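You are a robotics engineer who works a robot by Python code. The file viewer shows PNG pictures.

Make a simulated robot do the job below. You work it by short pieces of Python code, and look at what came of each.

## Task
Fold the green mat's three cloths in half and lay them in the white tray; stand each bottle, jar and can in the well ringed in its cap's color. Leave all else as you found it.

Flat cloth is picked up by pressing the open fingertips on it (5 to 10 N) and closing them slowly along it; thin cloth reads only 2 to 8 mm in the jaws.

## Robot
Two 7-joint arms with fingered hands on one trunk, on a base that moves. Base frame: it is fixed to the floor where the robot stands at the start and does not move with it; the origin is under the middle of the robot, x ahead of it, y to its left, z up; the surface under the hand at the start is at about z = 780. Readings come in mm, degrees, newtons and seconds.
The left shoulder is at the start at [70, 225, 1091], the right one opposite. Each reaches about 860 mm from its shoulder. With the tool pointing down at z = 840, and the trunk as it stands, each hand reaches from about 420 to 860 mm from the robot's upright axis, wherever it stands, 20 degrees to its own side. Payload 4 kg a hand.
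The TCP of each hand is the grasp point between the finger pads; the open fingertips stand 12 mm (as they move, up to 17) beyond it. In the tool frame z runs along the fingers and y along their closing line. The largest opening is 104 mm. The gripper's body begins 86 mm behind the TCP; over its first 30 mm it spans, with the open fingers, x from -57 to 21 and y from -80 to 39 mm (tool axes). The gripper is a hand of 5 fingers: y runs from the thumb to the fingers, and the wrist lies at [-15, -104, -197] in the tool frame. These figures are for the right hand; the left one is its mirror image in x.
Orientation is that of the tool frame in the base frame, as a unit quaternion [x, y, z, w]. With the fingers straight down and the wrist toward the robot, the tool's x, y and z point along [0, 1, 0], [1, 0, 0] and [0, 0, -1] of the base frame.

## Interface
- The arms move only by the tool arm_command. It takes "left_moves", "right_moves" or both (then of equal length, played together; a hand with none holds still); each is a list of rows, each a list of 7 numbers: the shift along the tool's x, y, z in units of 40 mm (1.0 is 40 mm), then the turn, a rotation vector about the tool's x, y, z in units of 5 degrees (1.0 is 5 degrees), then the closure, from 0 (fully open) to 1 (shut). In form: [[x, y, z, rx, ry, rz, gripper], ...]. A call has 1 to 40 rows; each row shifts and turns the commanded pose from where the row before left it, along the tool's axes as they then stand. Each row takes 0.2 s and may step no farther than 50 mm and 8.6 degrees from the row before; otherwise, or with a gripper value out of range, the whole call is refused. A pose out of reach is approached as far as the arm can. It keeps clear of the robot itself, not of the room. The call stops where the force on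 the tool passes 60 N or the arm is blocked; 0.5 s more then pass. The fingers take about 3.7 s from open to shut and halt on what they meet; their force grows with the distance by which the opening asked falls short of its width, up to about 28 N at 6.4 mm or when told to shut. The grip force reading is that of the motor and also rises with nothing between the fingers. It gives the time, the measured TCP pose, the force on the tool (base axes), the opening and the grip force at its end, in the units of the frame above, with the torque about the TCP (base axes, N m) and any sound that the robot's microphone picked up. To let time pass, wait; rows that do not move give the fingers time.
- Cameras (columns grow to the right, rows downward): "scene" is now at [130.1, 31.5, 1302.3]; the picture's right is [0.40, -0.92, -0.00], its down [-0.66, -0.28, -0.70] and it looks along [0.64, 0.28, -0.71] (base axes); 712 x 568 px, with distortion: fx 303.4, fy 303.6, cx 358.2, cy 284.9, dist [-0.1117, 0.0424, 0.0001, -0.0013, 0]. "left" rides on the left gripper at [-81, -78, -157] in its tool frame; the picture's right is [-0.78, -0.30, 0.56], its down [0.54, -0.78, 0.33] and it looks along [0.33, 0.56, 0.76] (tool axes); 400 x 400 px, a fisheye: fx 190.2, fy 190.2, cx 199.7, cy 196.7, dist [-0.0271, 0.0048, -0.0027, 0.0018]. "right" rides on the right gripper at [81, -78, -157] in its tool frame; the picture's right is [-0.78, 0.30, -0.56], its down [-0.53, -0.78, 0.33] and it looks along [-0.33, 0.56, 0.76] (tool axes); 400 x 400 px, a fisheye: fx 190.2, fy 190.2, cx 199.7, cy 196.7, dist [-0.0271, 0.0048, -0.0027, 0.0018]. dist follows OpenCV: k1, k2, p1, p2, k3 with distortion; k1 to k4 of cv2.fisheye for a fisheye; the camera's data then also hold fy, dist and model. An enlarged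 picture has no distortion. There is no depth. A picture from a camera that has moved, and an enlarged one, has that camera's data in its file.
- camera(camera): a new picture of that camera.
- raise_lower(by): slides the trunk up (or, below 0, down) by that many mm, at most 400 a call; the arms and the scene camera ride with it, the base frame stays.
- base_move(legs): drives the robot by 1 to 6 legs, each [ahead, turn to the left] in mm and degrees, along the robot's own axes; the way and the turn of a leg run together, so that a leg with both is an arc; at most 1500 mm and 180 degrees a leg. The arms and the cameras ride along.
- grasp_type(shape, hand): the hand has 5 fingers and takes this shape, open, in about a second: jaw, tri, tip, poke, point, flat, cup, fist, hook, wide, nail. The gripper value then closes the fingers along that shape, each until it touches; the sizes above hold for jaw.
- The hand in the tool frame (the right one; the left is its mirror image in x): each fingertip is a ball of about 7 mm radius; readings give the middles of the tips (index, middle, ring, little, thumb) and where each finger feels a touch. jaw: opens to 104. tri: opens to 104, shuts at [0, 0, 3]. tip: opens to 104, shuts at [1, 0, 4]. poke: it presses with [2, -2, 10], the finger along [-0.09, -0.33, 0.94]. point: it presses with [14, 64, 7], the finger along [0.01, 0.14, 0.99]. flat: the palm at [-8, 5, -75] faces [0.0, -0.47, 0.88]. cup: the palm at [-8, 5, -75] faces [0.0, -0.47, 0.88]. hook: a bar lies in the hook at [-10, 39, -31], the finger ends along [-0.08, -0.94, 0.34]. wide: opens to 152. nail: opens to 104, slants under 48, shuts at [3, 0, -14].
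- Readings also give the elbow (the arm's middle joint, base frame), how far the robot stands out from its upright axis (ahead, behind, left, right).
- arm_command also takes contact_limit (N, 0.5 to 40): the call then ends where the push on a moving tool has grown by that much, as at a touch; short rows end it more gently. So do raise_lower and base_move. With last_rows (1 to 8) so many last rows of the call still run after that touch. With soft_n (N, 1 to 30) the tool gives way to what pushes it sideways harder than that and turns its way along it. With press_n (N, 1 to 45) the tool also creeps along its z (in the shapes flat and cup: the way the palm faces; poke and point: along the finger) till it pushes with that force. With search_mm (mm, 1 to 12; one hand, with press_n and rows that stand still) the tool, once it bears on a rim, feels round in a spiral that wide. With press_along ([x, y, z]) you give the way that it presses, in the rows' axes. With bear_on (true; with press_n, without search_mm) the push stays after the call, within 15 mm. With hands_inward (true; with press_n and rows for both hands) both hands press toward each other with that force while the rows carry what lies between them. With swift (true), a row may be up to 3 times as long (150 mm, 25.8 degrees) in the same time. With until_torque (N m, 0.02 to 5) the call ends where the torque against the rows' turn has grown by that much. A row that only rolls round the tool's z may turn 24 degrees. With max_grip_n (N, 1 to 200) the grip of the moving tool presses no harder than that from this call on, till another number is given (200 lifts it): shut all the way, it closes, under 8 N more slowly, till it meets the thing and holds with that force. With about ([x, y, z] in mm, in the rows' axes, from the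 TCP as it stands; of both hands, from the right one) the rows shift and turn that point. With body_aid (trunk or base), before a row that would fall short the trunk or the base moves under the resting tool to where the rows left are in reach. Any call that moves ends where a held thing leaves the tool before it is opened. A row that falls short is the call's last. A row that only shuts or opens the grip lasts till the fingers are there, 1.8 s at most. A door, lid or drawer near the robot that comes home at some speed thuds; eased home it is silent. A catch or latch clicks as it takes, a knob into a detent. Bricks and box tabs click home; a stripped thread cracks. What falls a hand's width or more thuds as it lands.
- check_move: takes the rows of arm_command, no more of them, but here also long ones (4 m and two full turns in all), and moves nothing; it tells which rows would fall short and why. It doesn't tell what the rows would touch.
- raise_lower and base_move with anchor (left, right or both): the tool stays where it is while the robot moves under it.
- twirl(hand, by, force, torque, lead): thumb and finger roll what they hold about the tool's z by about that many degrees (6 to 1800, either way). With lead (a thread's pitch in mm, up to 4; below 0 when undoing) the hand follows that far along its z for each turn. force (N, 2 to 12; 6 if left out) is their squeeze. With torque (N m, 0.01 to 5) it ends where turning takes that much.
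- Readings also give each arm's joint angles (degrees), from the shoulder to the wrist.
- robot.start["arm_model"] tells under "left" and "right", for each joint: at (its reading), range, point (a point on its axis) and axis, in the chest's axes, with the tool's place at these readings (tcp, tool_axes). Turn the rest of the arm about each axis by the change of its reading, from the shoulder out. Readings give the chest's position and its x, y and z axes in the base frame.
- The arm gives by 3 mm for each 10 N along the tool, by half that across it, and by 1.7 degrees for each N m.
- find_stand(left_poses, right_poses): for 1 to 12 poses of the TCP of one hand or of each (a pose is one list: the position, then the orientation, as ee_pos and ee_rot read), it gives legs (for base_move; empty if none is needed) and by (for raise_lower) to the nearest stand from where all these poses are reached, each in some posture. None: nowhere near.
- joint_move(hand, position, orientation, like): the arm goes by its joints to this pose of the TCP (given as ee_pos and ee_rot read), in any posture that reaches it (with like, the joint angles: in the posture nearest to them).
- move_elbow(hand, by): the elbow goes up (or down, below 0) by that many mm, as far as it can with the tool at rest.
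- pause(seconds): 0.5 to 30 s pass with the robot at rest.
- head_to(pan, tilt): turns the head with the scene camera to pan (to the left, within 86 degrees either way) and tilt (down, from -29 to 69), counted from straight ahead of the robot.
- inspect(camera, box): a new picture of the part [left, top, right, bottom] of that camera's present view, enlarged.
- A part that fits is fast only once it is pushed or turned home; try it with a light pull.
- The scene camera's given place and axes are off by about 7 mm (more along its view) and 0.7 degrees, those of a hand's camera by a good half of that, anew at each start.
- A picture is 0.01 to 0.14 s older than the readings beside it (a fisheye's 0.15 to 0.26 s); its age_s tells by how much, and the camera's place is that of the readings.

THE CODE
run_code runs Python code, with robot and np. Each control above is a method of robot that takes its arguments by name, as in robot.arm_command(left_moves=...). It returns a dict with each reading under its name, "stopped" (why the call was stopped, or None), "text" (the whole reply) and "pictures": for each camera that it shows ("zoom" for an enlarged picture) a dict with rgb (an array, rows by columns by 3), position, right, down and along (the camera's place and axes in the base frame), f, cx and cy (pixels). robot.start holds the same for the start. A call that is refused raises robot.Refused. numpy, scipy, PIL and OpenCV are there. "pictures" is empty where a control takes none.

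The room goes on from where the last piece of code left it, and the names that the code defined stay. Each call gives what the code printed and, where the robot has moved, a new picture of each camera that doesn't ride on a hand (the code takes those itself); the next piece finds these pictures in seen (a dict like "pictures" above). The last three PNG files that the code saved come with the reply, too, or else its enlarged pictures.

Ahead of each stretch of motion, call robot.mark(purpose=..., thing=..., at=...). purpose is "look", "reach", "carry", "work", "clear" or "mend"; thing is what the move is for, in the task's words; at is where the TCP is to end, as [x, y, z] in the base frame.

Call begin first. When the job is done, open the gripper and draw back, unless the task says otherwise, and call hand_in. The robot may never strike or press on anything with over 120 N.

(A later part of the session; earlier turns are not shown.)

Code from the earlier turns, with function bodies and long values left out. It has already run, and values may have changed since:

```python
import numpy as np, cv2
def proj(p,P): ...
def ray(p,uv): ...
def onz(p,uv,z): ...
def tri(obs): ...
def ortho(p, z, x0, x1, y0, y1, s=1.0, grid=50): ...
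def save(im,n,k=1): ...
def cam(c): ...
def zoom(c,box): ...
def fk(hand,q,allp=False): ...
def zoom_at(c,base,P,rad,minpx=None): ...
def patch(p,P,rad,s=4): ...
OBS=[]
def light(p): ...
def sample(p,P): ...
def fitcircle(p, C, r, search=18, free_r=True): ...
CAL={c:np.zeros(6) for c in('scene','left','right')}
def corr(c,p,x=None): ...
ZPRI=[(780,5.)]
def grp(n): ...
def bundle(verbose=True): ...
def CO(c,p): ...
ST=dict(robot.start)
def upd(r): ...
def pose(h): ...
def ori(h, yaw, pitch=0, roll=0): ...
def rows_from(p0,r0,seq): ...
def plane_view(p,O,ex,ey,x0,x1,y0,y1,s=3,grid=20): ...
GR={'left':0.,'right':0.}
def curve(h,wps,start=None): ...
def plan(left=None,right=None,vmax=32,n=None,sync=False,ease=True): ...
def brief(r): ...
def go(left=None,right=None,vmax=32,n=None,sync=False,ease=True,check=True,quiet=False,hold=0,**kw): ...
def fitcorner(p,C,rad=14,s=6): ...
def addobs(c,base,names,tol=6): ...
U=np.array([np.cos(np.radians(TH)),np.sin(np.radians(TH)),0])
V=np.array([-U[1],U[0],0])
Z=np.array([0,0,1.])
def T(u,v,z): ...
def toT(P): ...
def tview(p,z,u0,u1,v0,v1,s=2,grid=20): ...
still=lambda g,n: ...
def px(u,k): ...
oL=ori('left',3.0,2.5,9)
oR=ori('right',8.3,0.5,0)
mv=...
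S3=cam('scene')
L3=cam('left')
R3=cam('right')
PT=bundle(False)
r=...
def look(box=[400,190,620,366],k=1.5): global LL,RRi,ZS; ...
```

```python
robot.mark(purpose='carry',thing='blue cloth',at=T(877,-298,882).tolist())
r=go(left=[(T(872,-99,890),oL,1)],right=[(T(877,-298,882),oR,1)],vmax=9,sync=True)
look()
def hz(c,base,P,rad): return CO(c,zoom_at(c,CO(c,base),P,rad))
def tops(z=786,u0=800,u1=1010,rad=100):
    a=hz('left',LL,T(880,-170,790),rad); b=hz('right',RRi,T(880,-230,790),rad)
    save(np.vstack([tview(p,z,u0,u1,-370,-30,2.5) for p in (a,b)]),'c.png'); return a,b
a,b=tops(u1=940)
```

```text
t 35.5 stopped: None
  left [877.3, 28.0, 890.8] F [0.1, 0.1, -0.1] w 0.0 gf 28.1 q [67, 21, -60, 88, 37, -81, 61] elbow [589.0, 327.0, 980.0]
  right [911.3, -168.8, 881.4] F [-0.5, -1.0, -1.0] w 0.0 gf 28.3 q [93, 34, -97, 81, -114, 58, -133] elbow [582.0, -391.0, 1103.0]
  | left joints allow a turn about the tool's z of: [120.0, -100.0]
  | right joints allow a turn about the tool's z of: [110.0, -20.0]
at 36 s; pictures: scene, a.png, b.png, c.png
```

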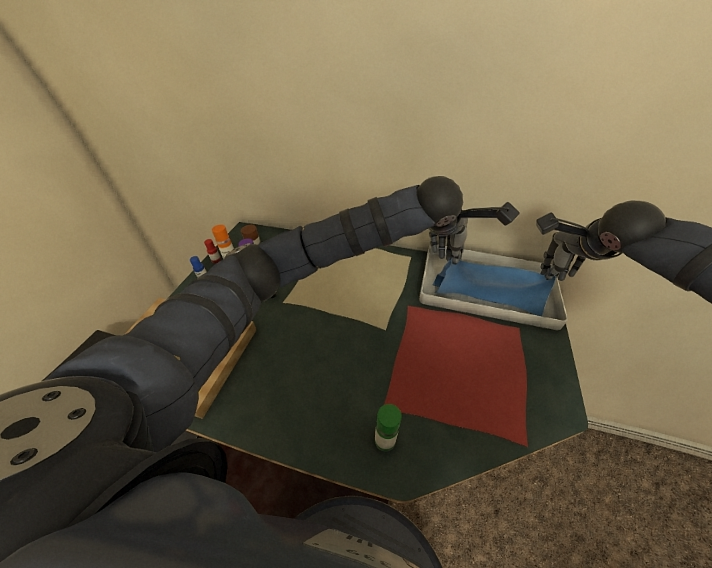

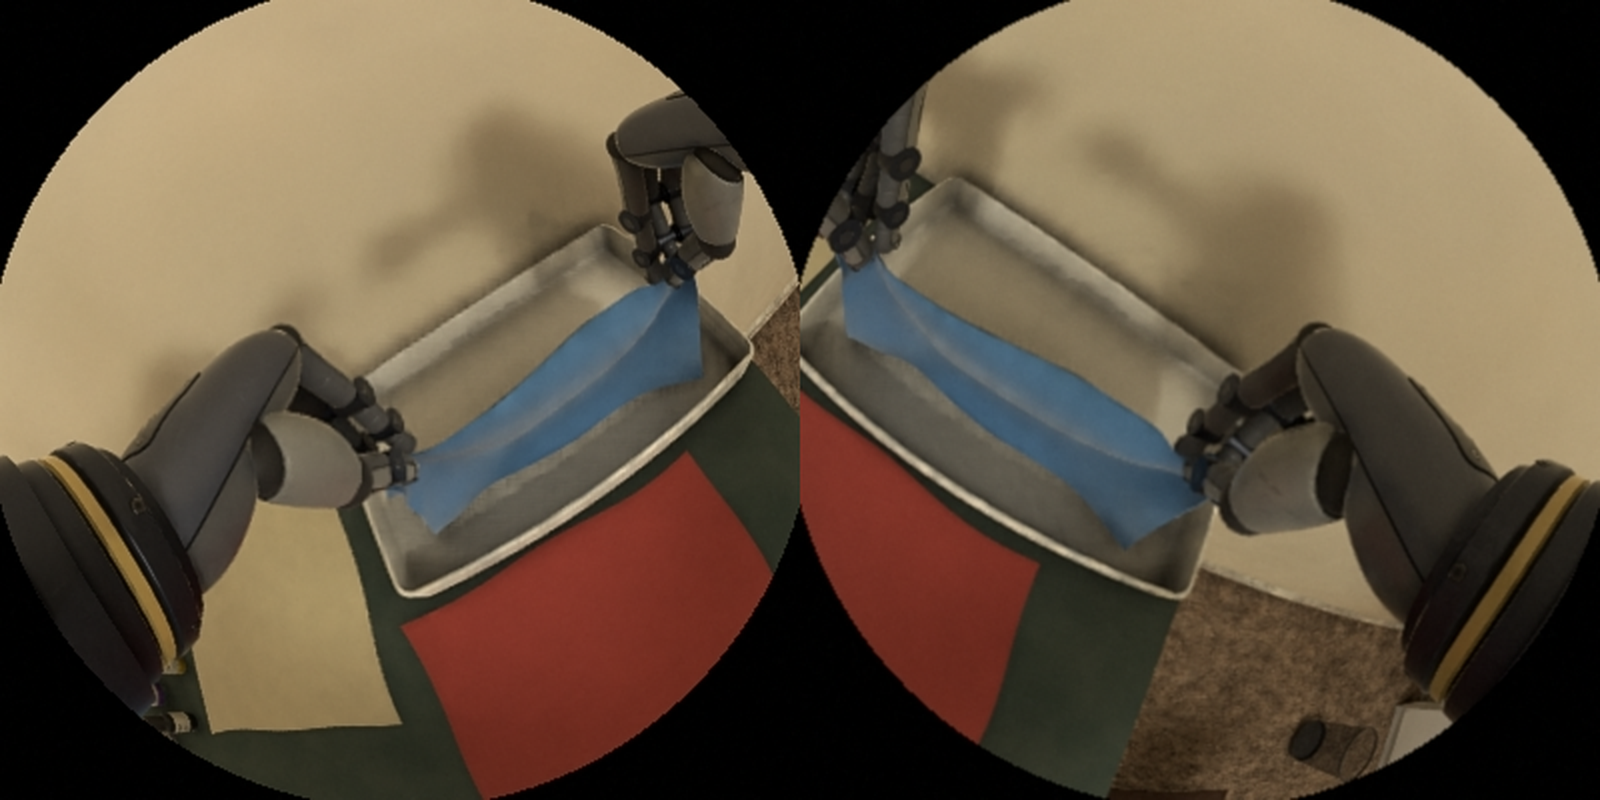

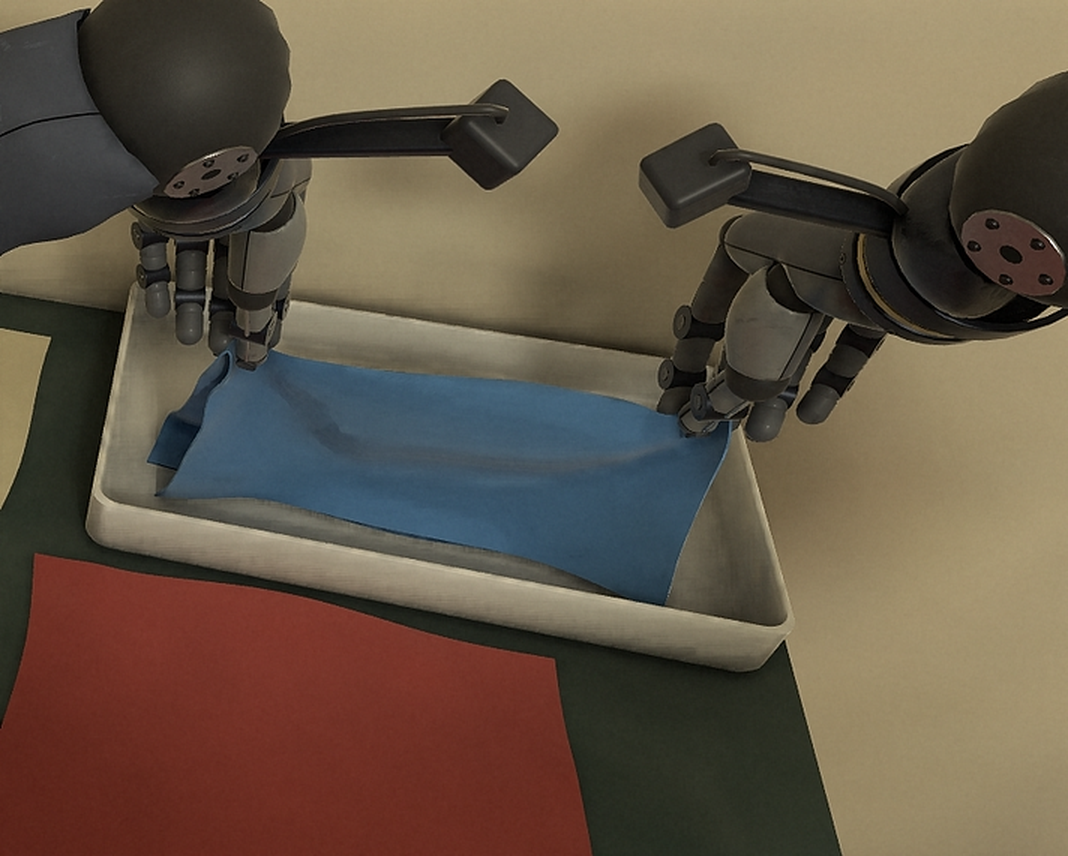

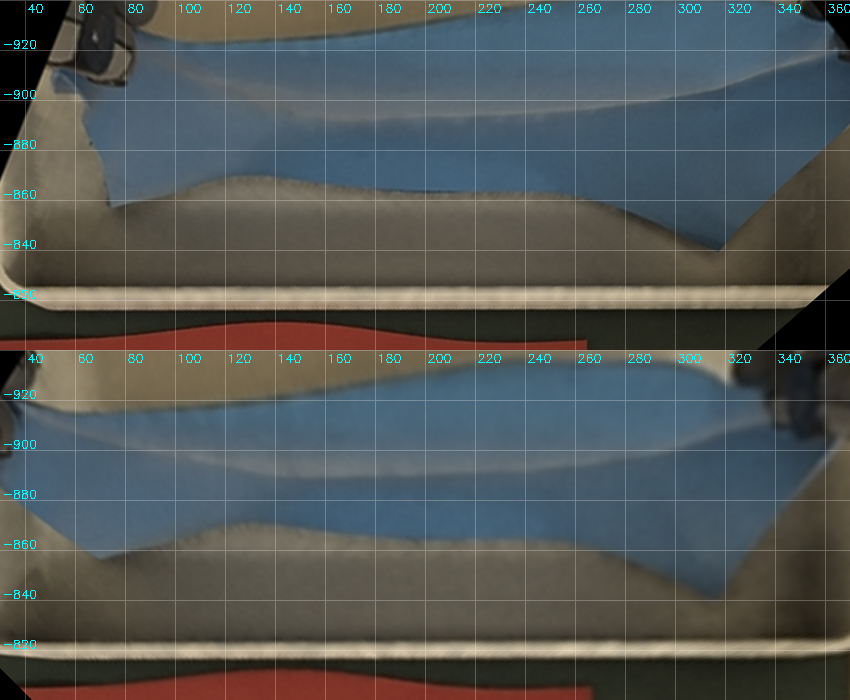

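```python
Z1=zoom('scene',[415,245,495,310]); Z2=zoom('scene',[495,255,575,330])
save(np.hstack([Z1['rgb'],Z2['rgb']]),'a.png',1.1)
s=CO('scene',ZS)
for n,u in dict(botL=(147,462),topL=(157,494),botL2=(178,468),mid=(400,535)).items(): print(n,toT(onz(s,px(u,1.5),785)).round(1))
a=zoom('left',[170,215,260,305]); b=zoom('right',[0,115,90,205]); c=zoom('right',[120,210,210,300]); d=zoom('left',[290,125,380,215])
save(np.hstack([a['rgb'],b['rgb'],c['rgb'],d['rgb']]),'b.png',1.1)
```

```text
botL [882.9 -66.1 785. ]
topL [860.4 -73.8 785. ]
botL2 [882.7 -82.7 785. ]
mid [ 864.  -196.9  785. ]
at 36 s; pictures: a.png, b.png
```

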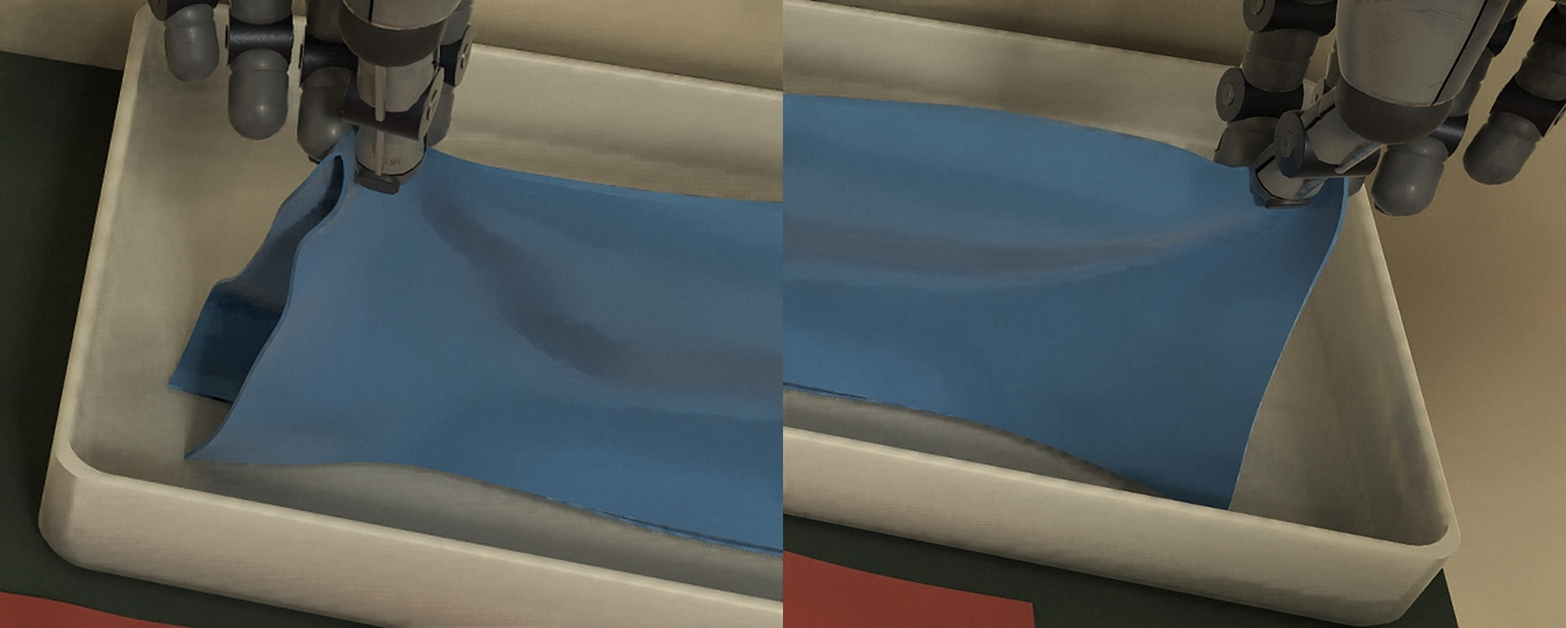

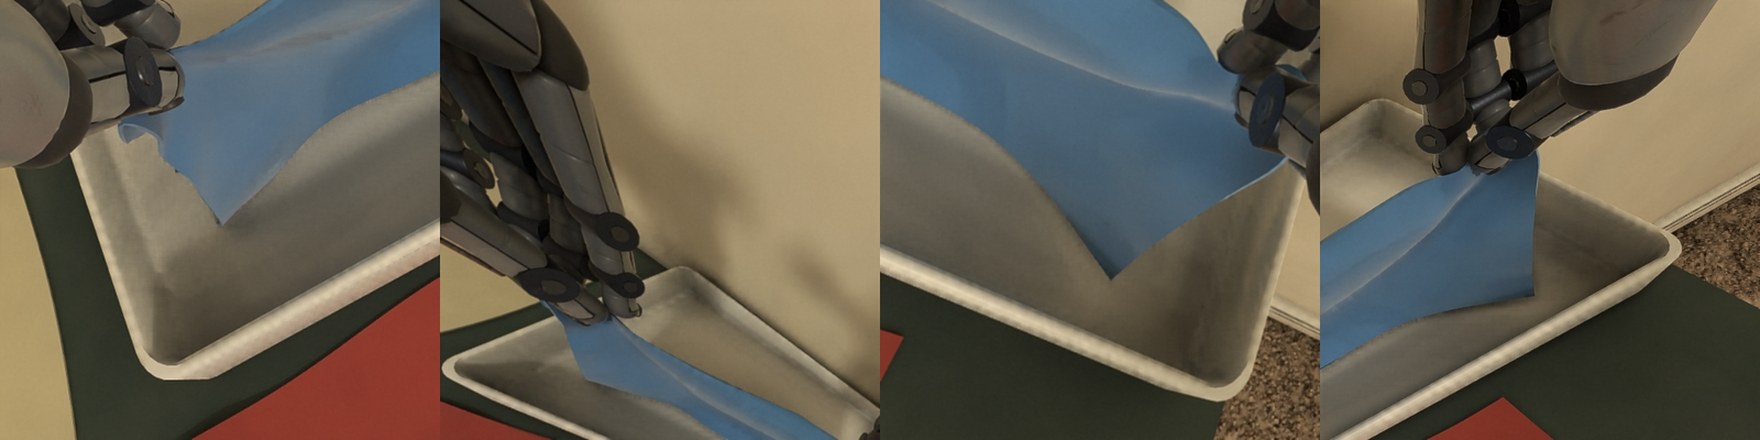

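```python
robot.mark(purpose='mend',thing='blue cloth',at=T(867,-298,884).tolist())
r=go(left=[(T(866,-99,922),oL,1),(T(850,-100,922),oL,1),(T(847,-100,892),oL,1)],right=[(T(875,-298,922),oR,1),(T(868,-298,922),oR,1),(T(867,-298,884),oR,1)],vmax=9,sync=True)
look(); a,b=tops(u1=940)
```

```text
t 39.6 stopped: None
  left [851.8, 23.5, 891.1] F [-0.8, -0.5, 0.3] w 0.0 gf 28.4 q [66, 21, -60, 94, 36, -85, 64] elbow [585.0, 331.0, 973.0]
  right [900.4, -169.3, 884.3] F [0.2, -1.0, 0.4] w 0.0 gf 28.0 q [93, 35, -96, 84, -115, 59, -132] elbow [577.0, -399.0, 1104.0]
  | left joints allow a turn about the tool's z of: [130.0, -110.0]
  | right joints allow a turn about the tool's z of: [110.0, -20.0]
at 40 s; pictures: scene, a.png, b.png, c.png
```

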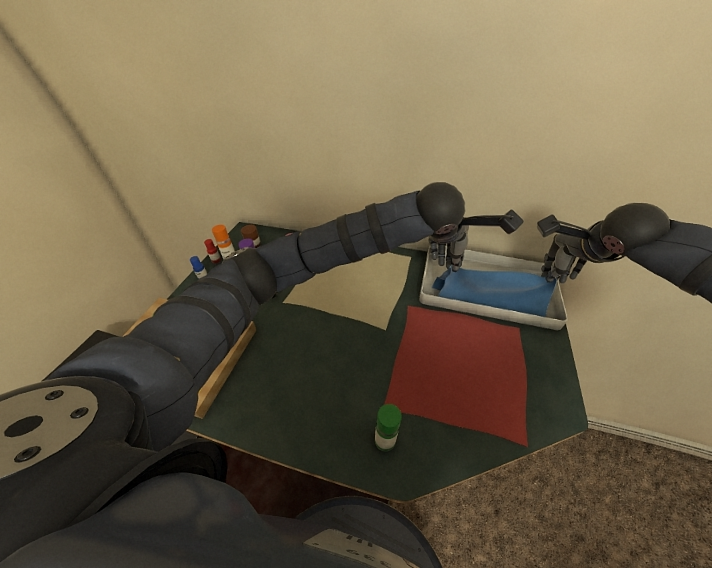

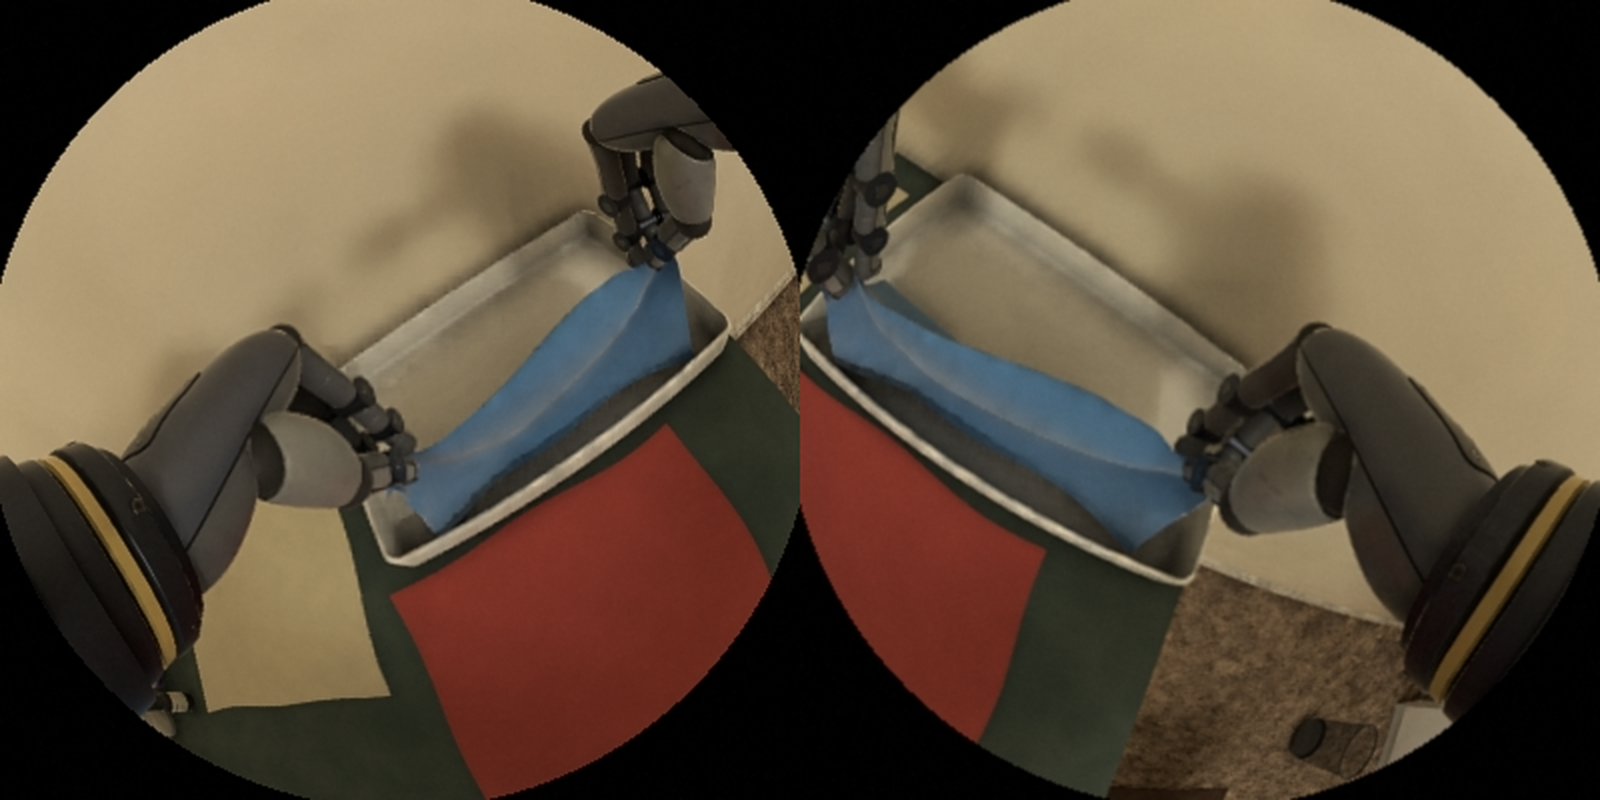

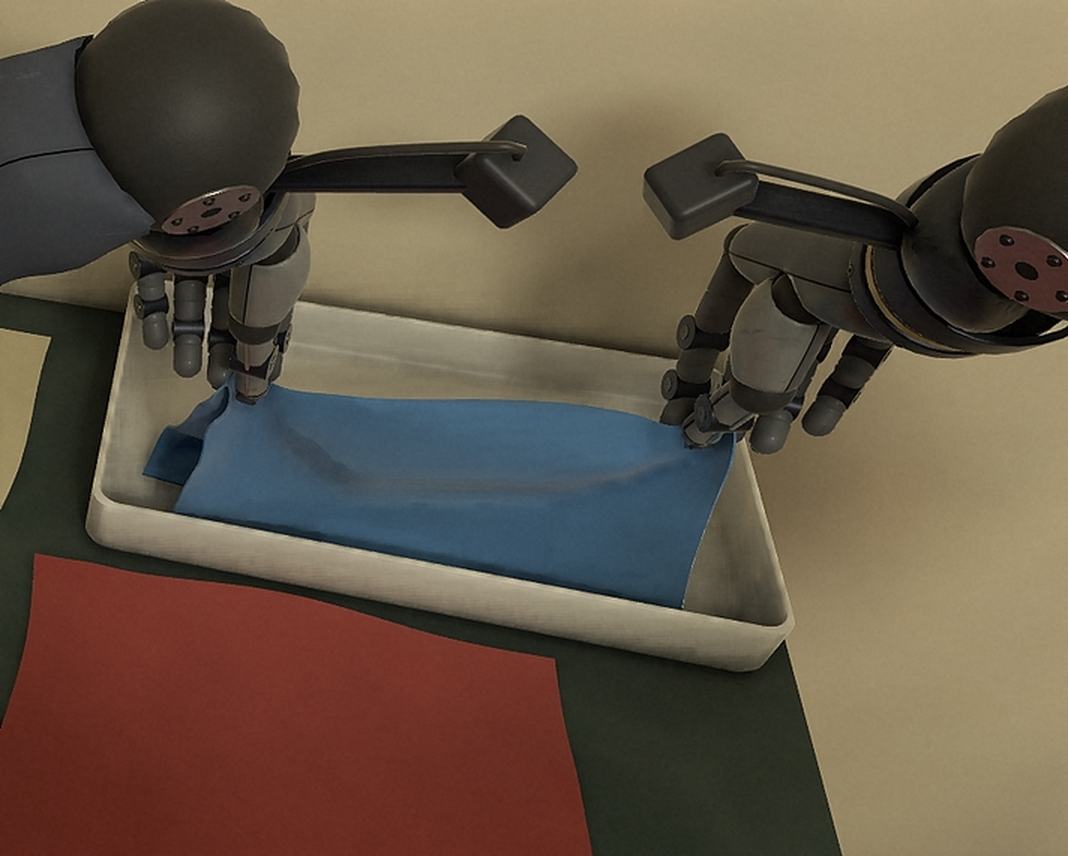

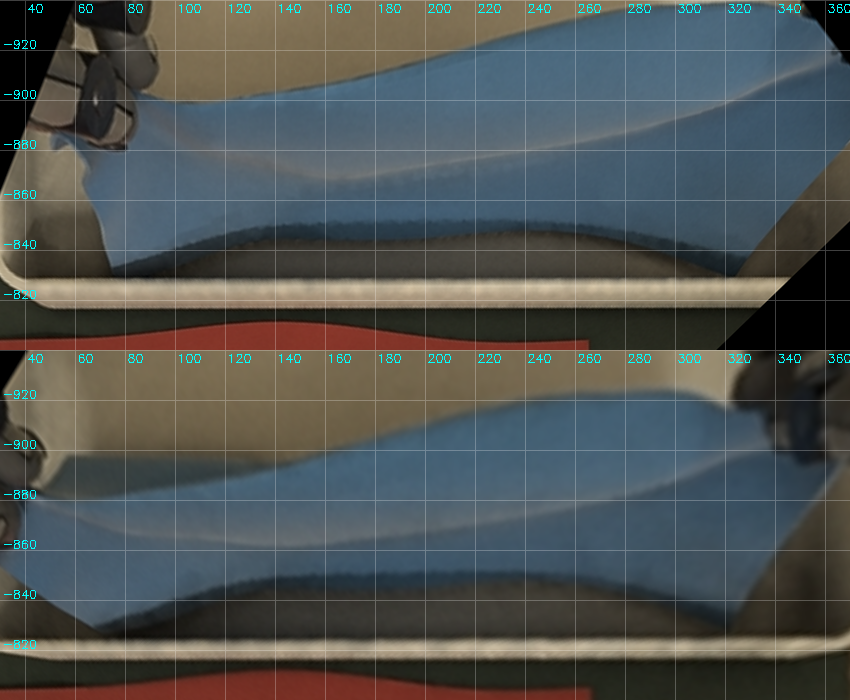

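```python
robot.mark(purpose='work',thing='blue cloth',at=T(900,-297,835).tolist())
oL2=ori('left',2,6,9); oR2=ori('right',6,4,0)
r=go(left=[(T(888,-100,869),oL,1),(T(928,-101,838),oL2,1)],right=[(T(882,-298,860),oR,1),(T(901,-297,835),oR2,1)],vmax=9,sync=True)
look(); a,b=tops(u1=1000)
```

```text
t 43.4 stopped: None
  left [934.0, 34.8, 837.9] F [-1.5, -0.3, 0.6] w 0.0 gf 27.9 q [65, 18, -62, 74, 33, -66, 57] elbow [589.0, 309.0, 966.0]
  right [935.0, -164.1, 835.2] F [0.7, -0.6, -0.6] w 0.0 gf 27.8 q [88, 31, -99, 76, -123, 52, -126] elbow [590.0, -376.0, 1079.0]
  | left joints allow a turn about the tool's z of: [90.0, -70.0]
  | right joints allow a turn about the tool's z of: [100.0, -20.0]
at 43 s; pictures: scene, a.png, b.png, c.png
```

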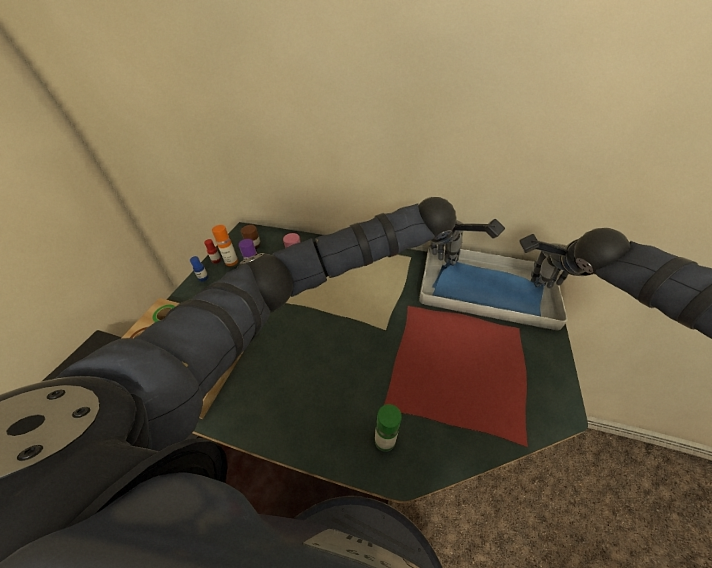

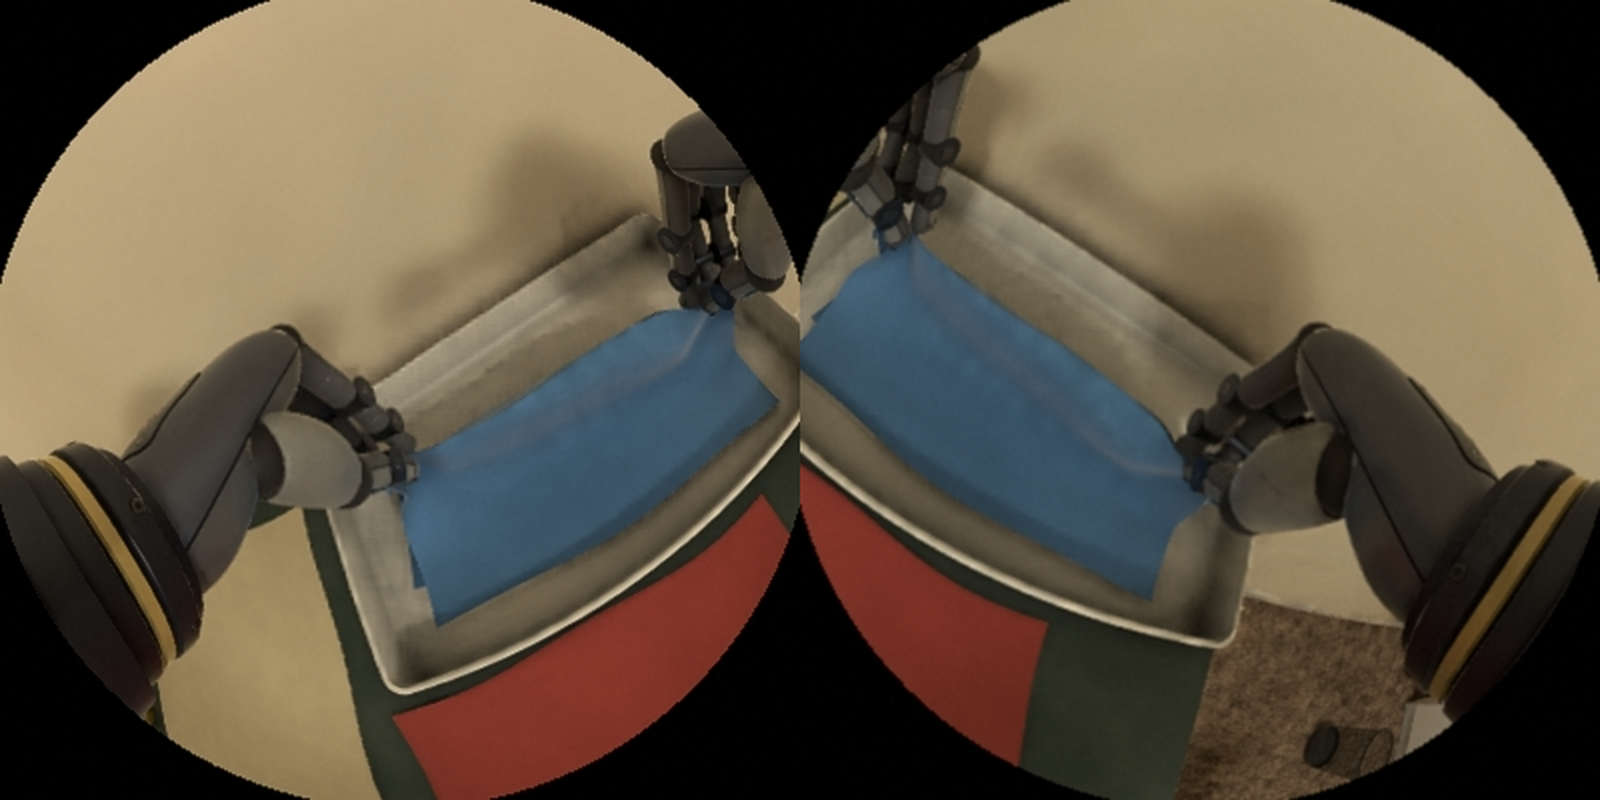

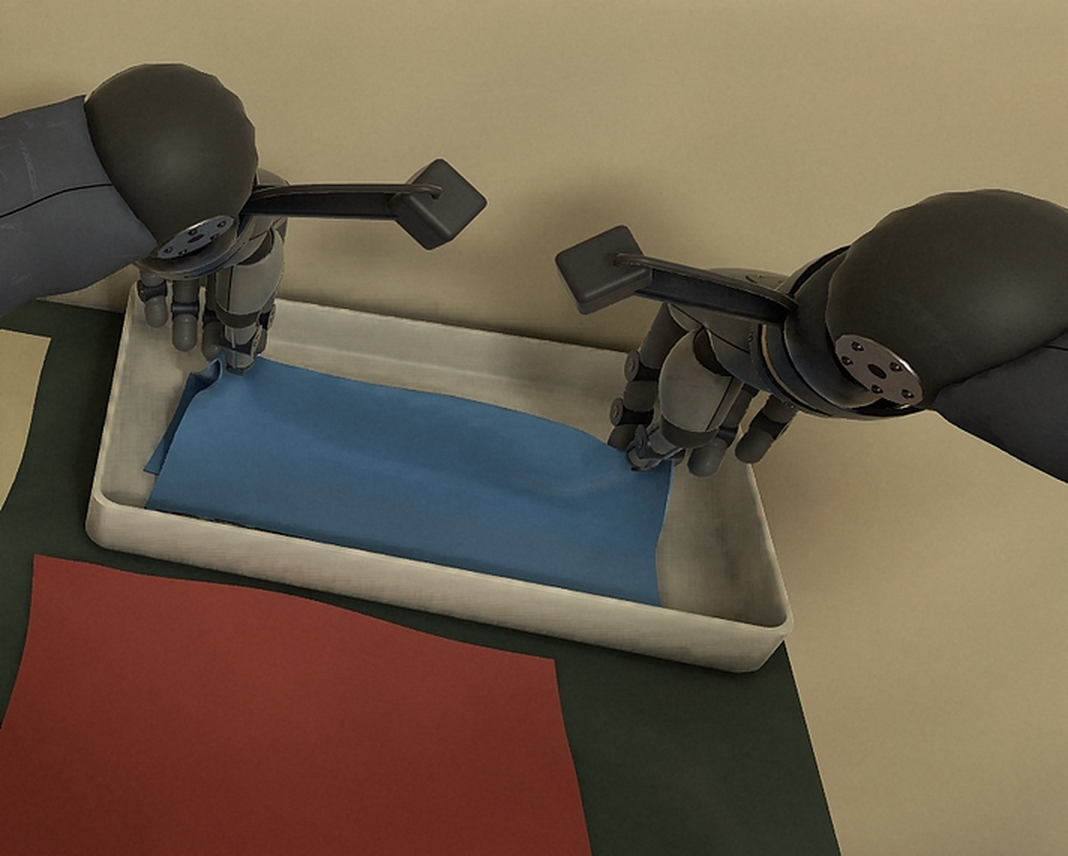

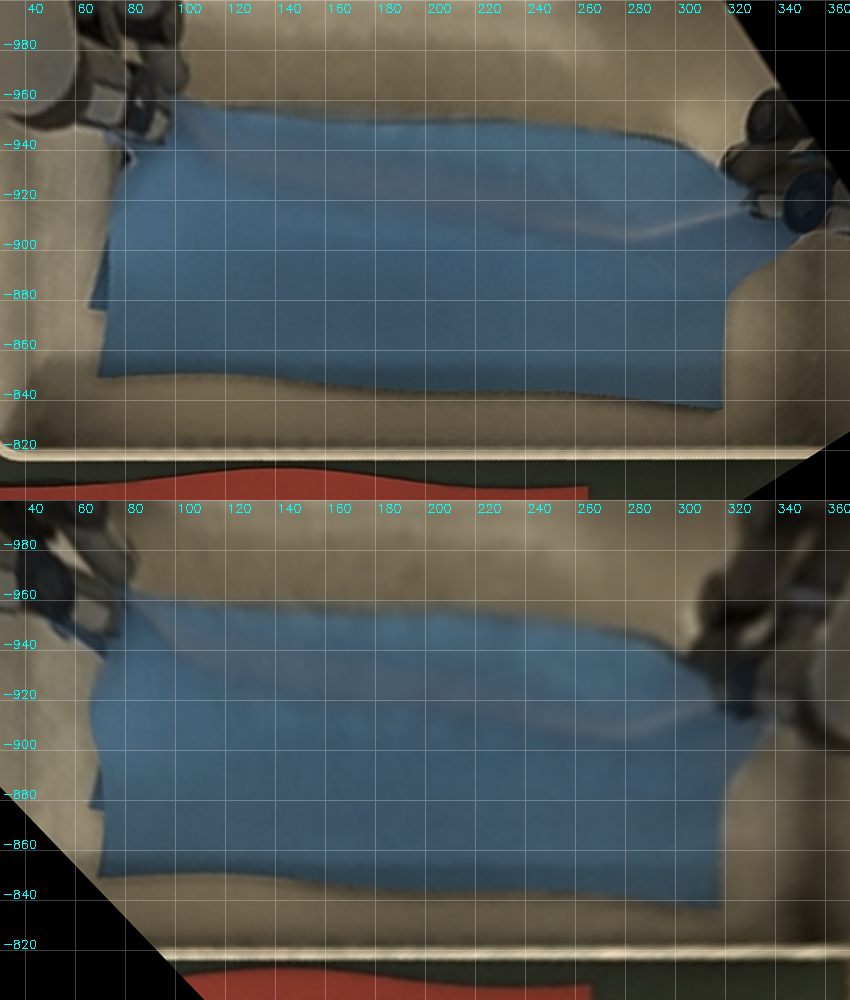

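```python
def enh(im,lo=2,hi=98,mask=None):
    g=cv2.GaussianBlur(im.astype(np.float32),(0,0),1.5); b=g[...,2]+g[...,1]
    m=(g[...,2]>g[...,0]*1.15) if mask is None else mask
    a,c=np.percentile(b[m],[lo,hi]); o=np.clip((b-a)/(c-a),0,1)*255
    o=np.repeat(o[...,None],3,-1).astype(np.uint8); o[~m]=im[~m]; return o
Z1=CO('scene',zoom('scene',[425,250,550,320]))
ims=[]
for p in(Z1,a,b):
    im=plane_view(p,786*Z,-V,-U,40,360,-990,-820,3,10000); ims.append(enh(im))
save(np.vstack(ims),'a.png')
```

```text
at 43 s; pictures: a.png
```

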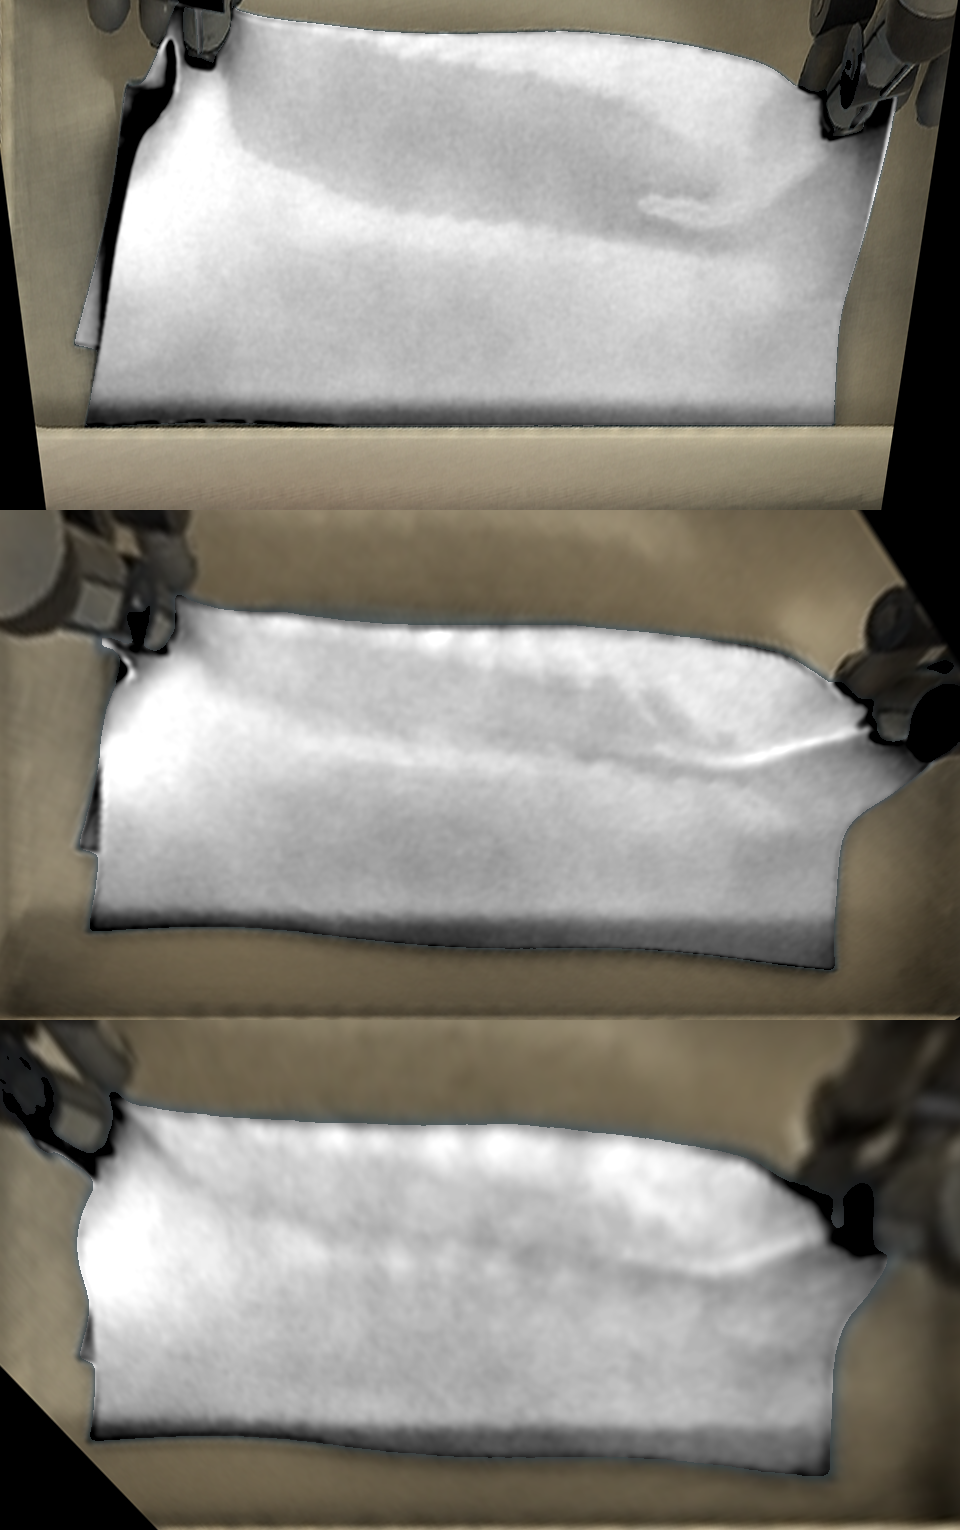

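```python
robot.mark(purpose='work',thing='blue cloth',at=T(928,-297,815).tolist())
oL2=ori('left',2,9,9); oR2=ori('right',5,7,0)
r=go(left=[(T(957,-102,818),oL2,1)],right=[(T(928,-297,815),oR2,1)],vmax=8,sync=True)
look(); a,b=tops(u1=1010)
```

```text
t 45.3 stopped: None
  left [962.2, 37.1, 818.6] F [-1.7, 0.6, -0.7] w 0.0 gf 27.7 q [64, 15, -63, 67, 30, -59, 55] elbow [590.0, 295.0, 961.0]
  right [961.2, -159.6, 815.7] F [1.0, -0.3, -2.1] w 0.0 gf 27.8 q [85, 28, -99, 69, -126, 47, -126] elbow [597.0, -359.0, 1064.0]
  | left joints allow a turn about the tool's z of: [70.0, -60.0]
  | right joints allow a turn about the tool's z of: [80.0, -20.0]
at 45 s; pictures: scene, a.png, b.png, c.png
```

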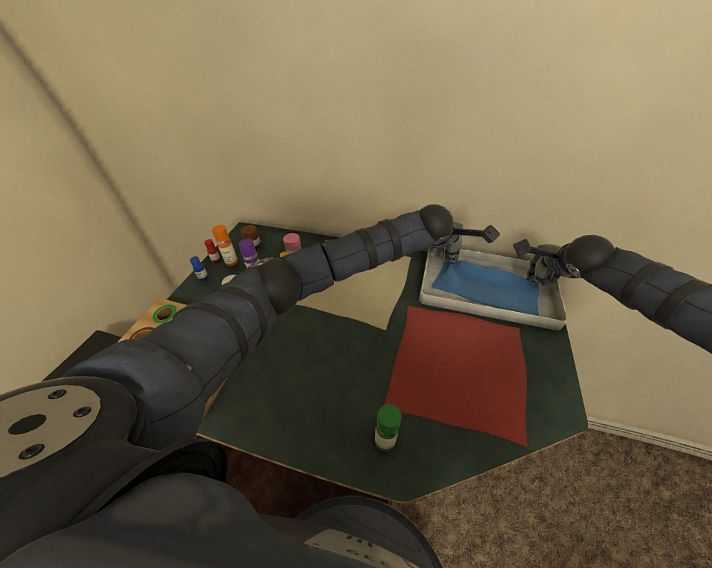

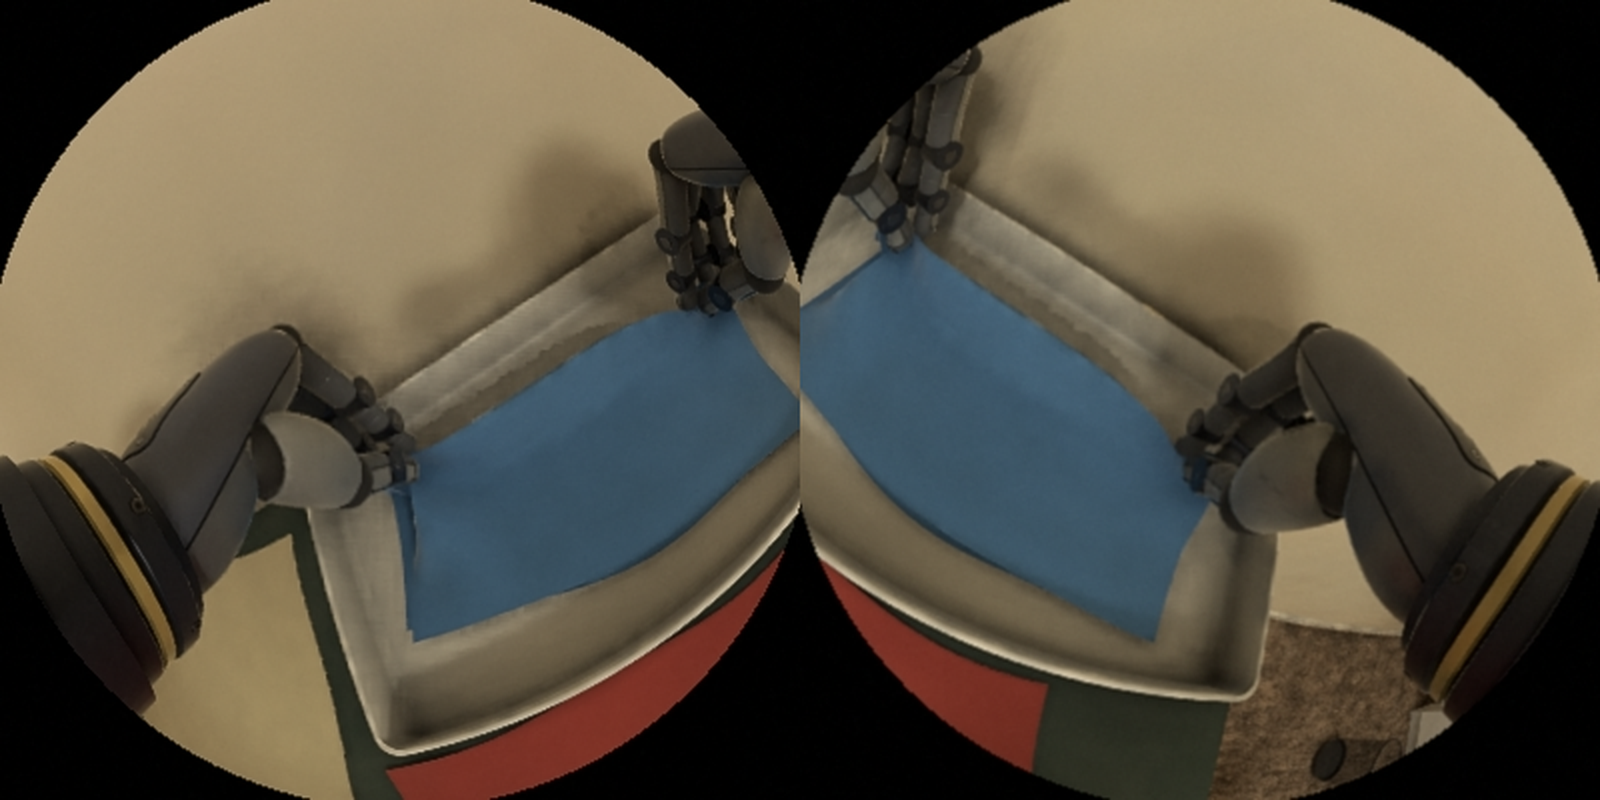

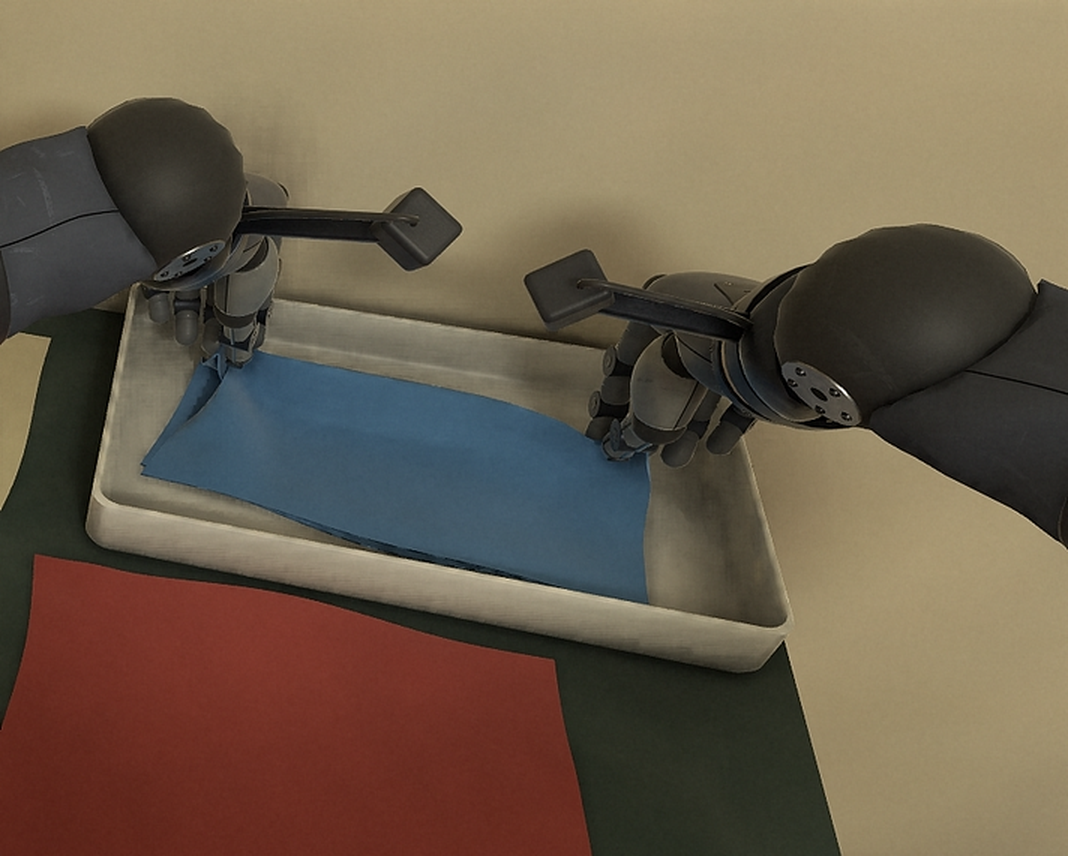

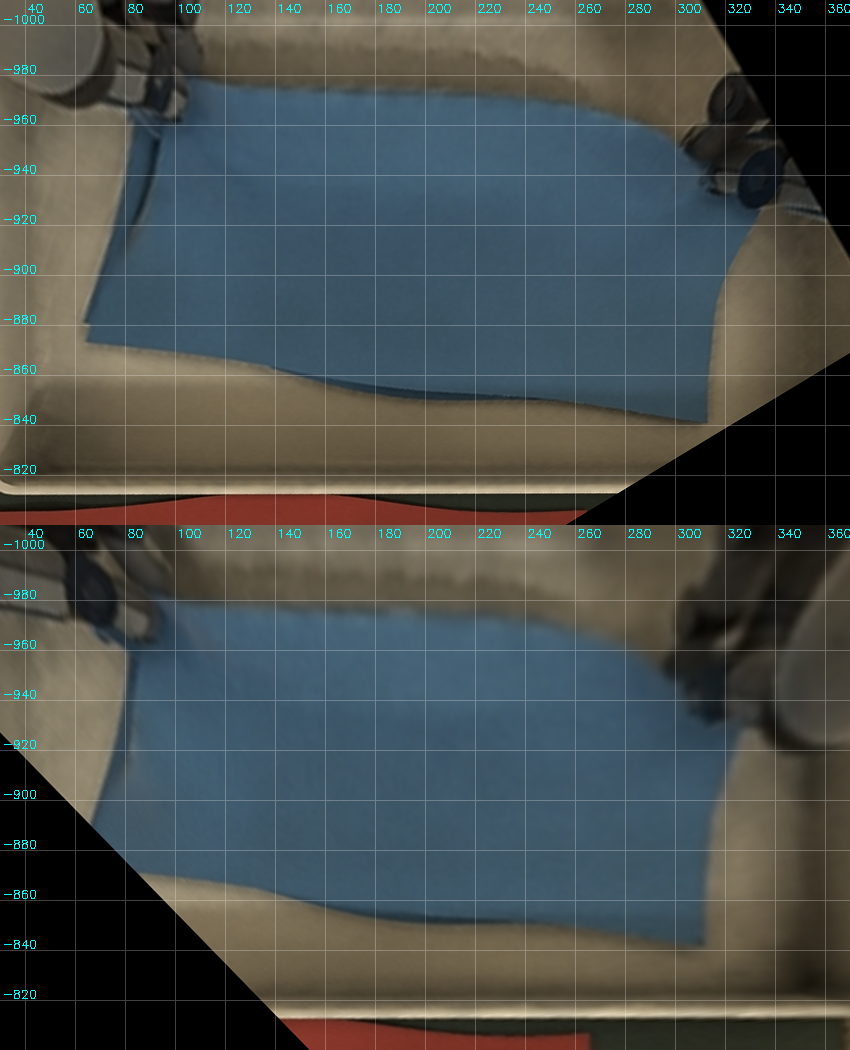

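```python
robot.mark(purpose='clear',thing='blue cloth',at=T(890,-290,885).tolist())
r=upd(robot.arm_command(left_moves=still(.78,1),right_moves=still(.78,1))); GR.update(left=.78,right=.78); brief(r)
oL=ori('left',8.3,1.5,4); oR=ori('right',8.3,1.5,4)
r=go(left=[(T(955,-102,850),oL2,.7),(T(900,-88,885),oL,.5)],right=[(T(927,-297,848),oR2,.7),(T(890,-292,885),oR,.5)],vmax=18,sync=True)
look(); a,b=tops(u1=1010)
```

```text
t 46.4 stopped: None
  left [962.1, 37.3, 818.6] F [-1.7, 0.6, -0.7] w 24.5 gf 0.0 q [64, 15, -63, 67, 30, -59, 55] elbow [590.0, 295.0, 961.0]
  right [961.1, -159.7, 815.7] F [0.8, -0.3, -2.0] w 23.5 gf 0.0 q [85, 28, -99, 69, -126, 47, -126] elbow [597.0, -359.0, 1064.0]
  | left_mean force: [-1.61, 0.57, -0.71]
  | right_mean force: [0.94, -0.29, -2.1]
  | left joints allow a turn about the tool's z of: [70.0, -60.0]
  | right joints allow a turn about the tool's z of: [80.0, -20.0]
t 48.8 stopped: None
  left [903.4, 42.2, 885.2] F [0.8, 0.2, 0.2] w 51.3 gf 0.1 q [70, 17, -62, 79, 35, -84, 61] elbow [600.0, 304.0, 991.0]
  right [923.1, -161.3, 884.8] F [0.8, -2.2, -0.6] w 50.7 gf 0.0 q [92, 34, -95, 78, -112, 55, -134] elbow [583.0, -389.0, 1099.0]
  | left joints allow a turn about the tool's z of: [100.0, -70.0]
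  | right joints allow a turn about the tool's z of: [100.0, -20.0]
at 49 s; pictures: scene, a.png, b.png, c.png
```

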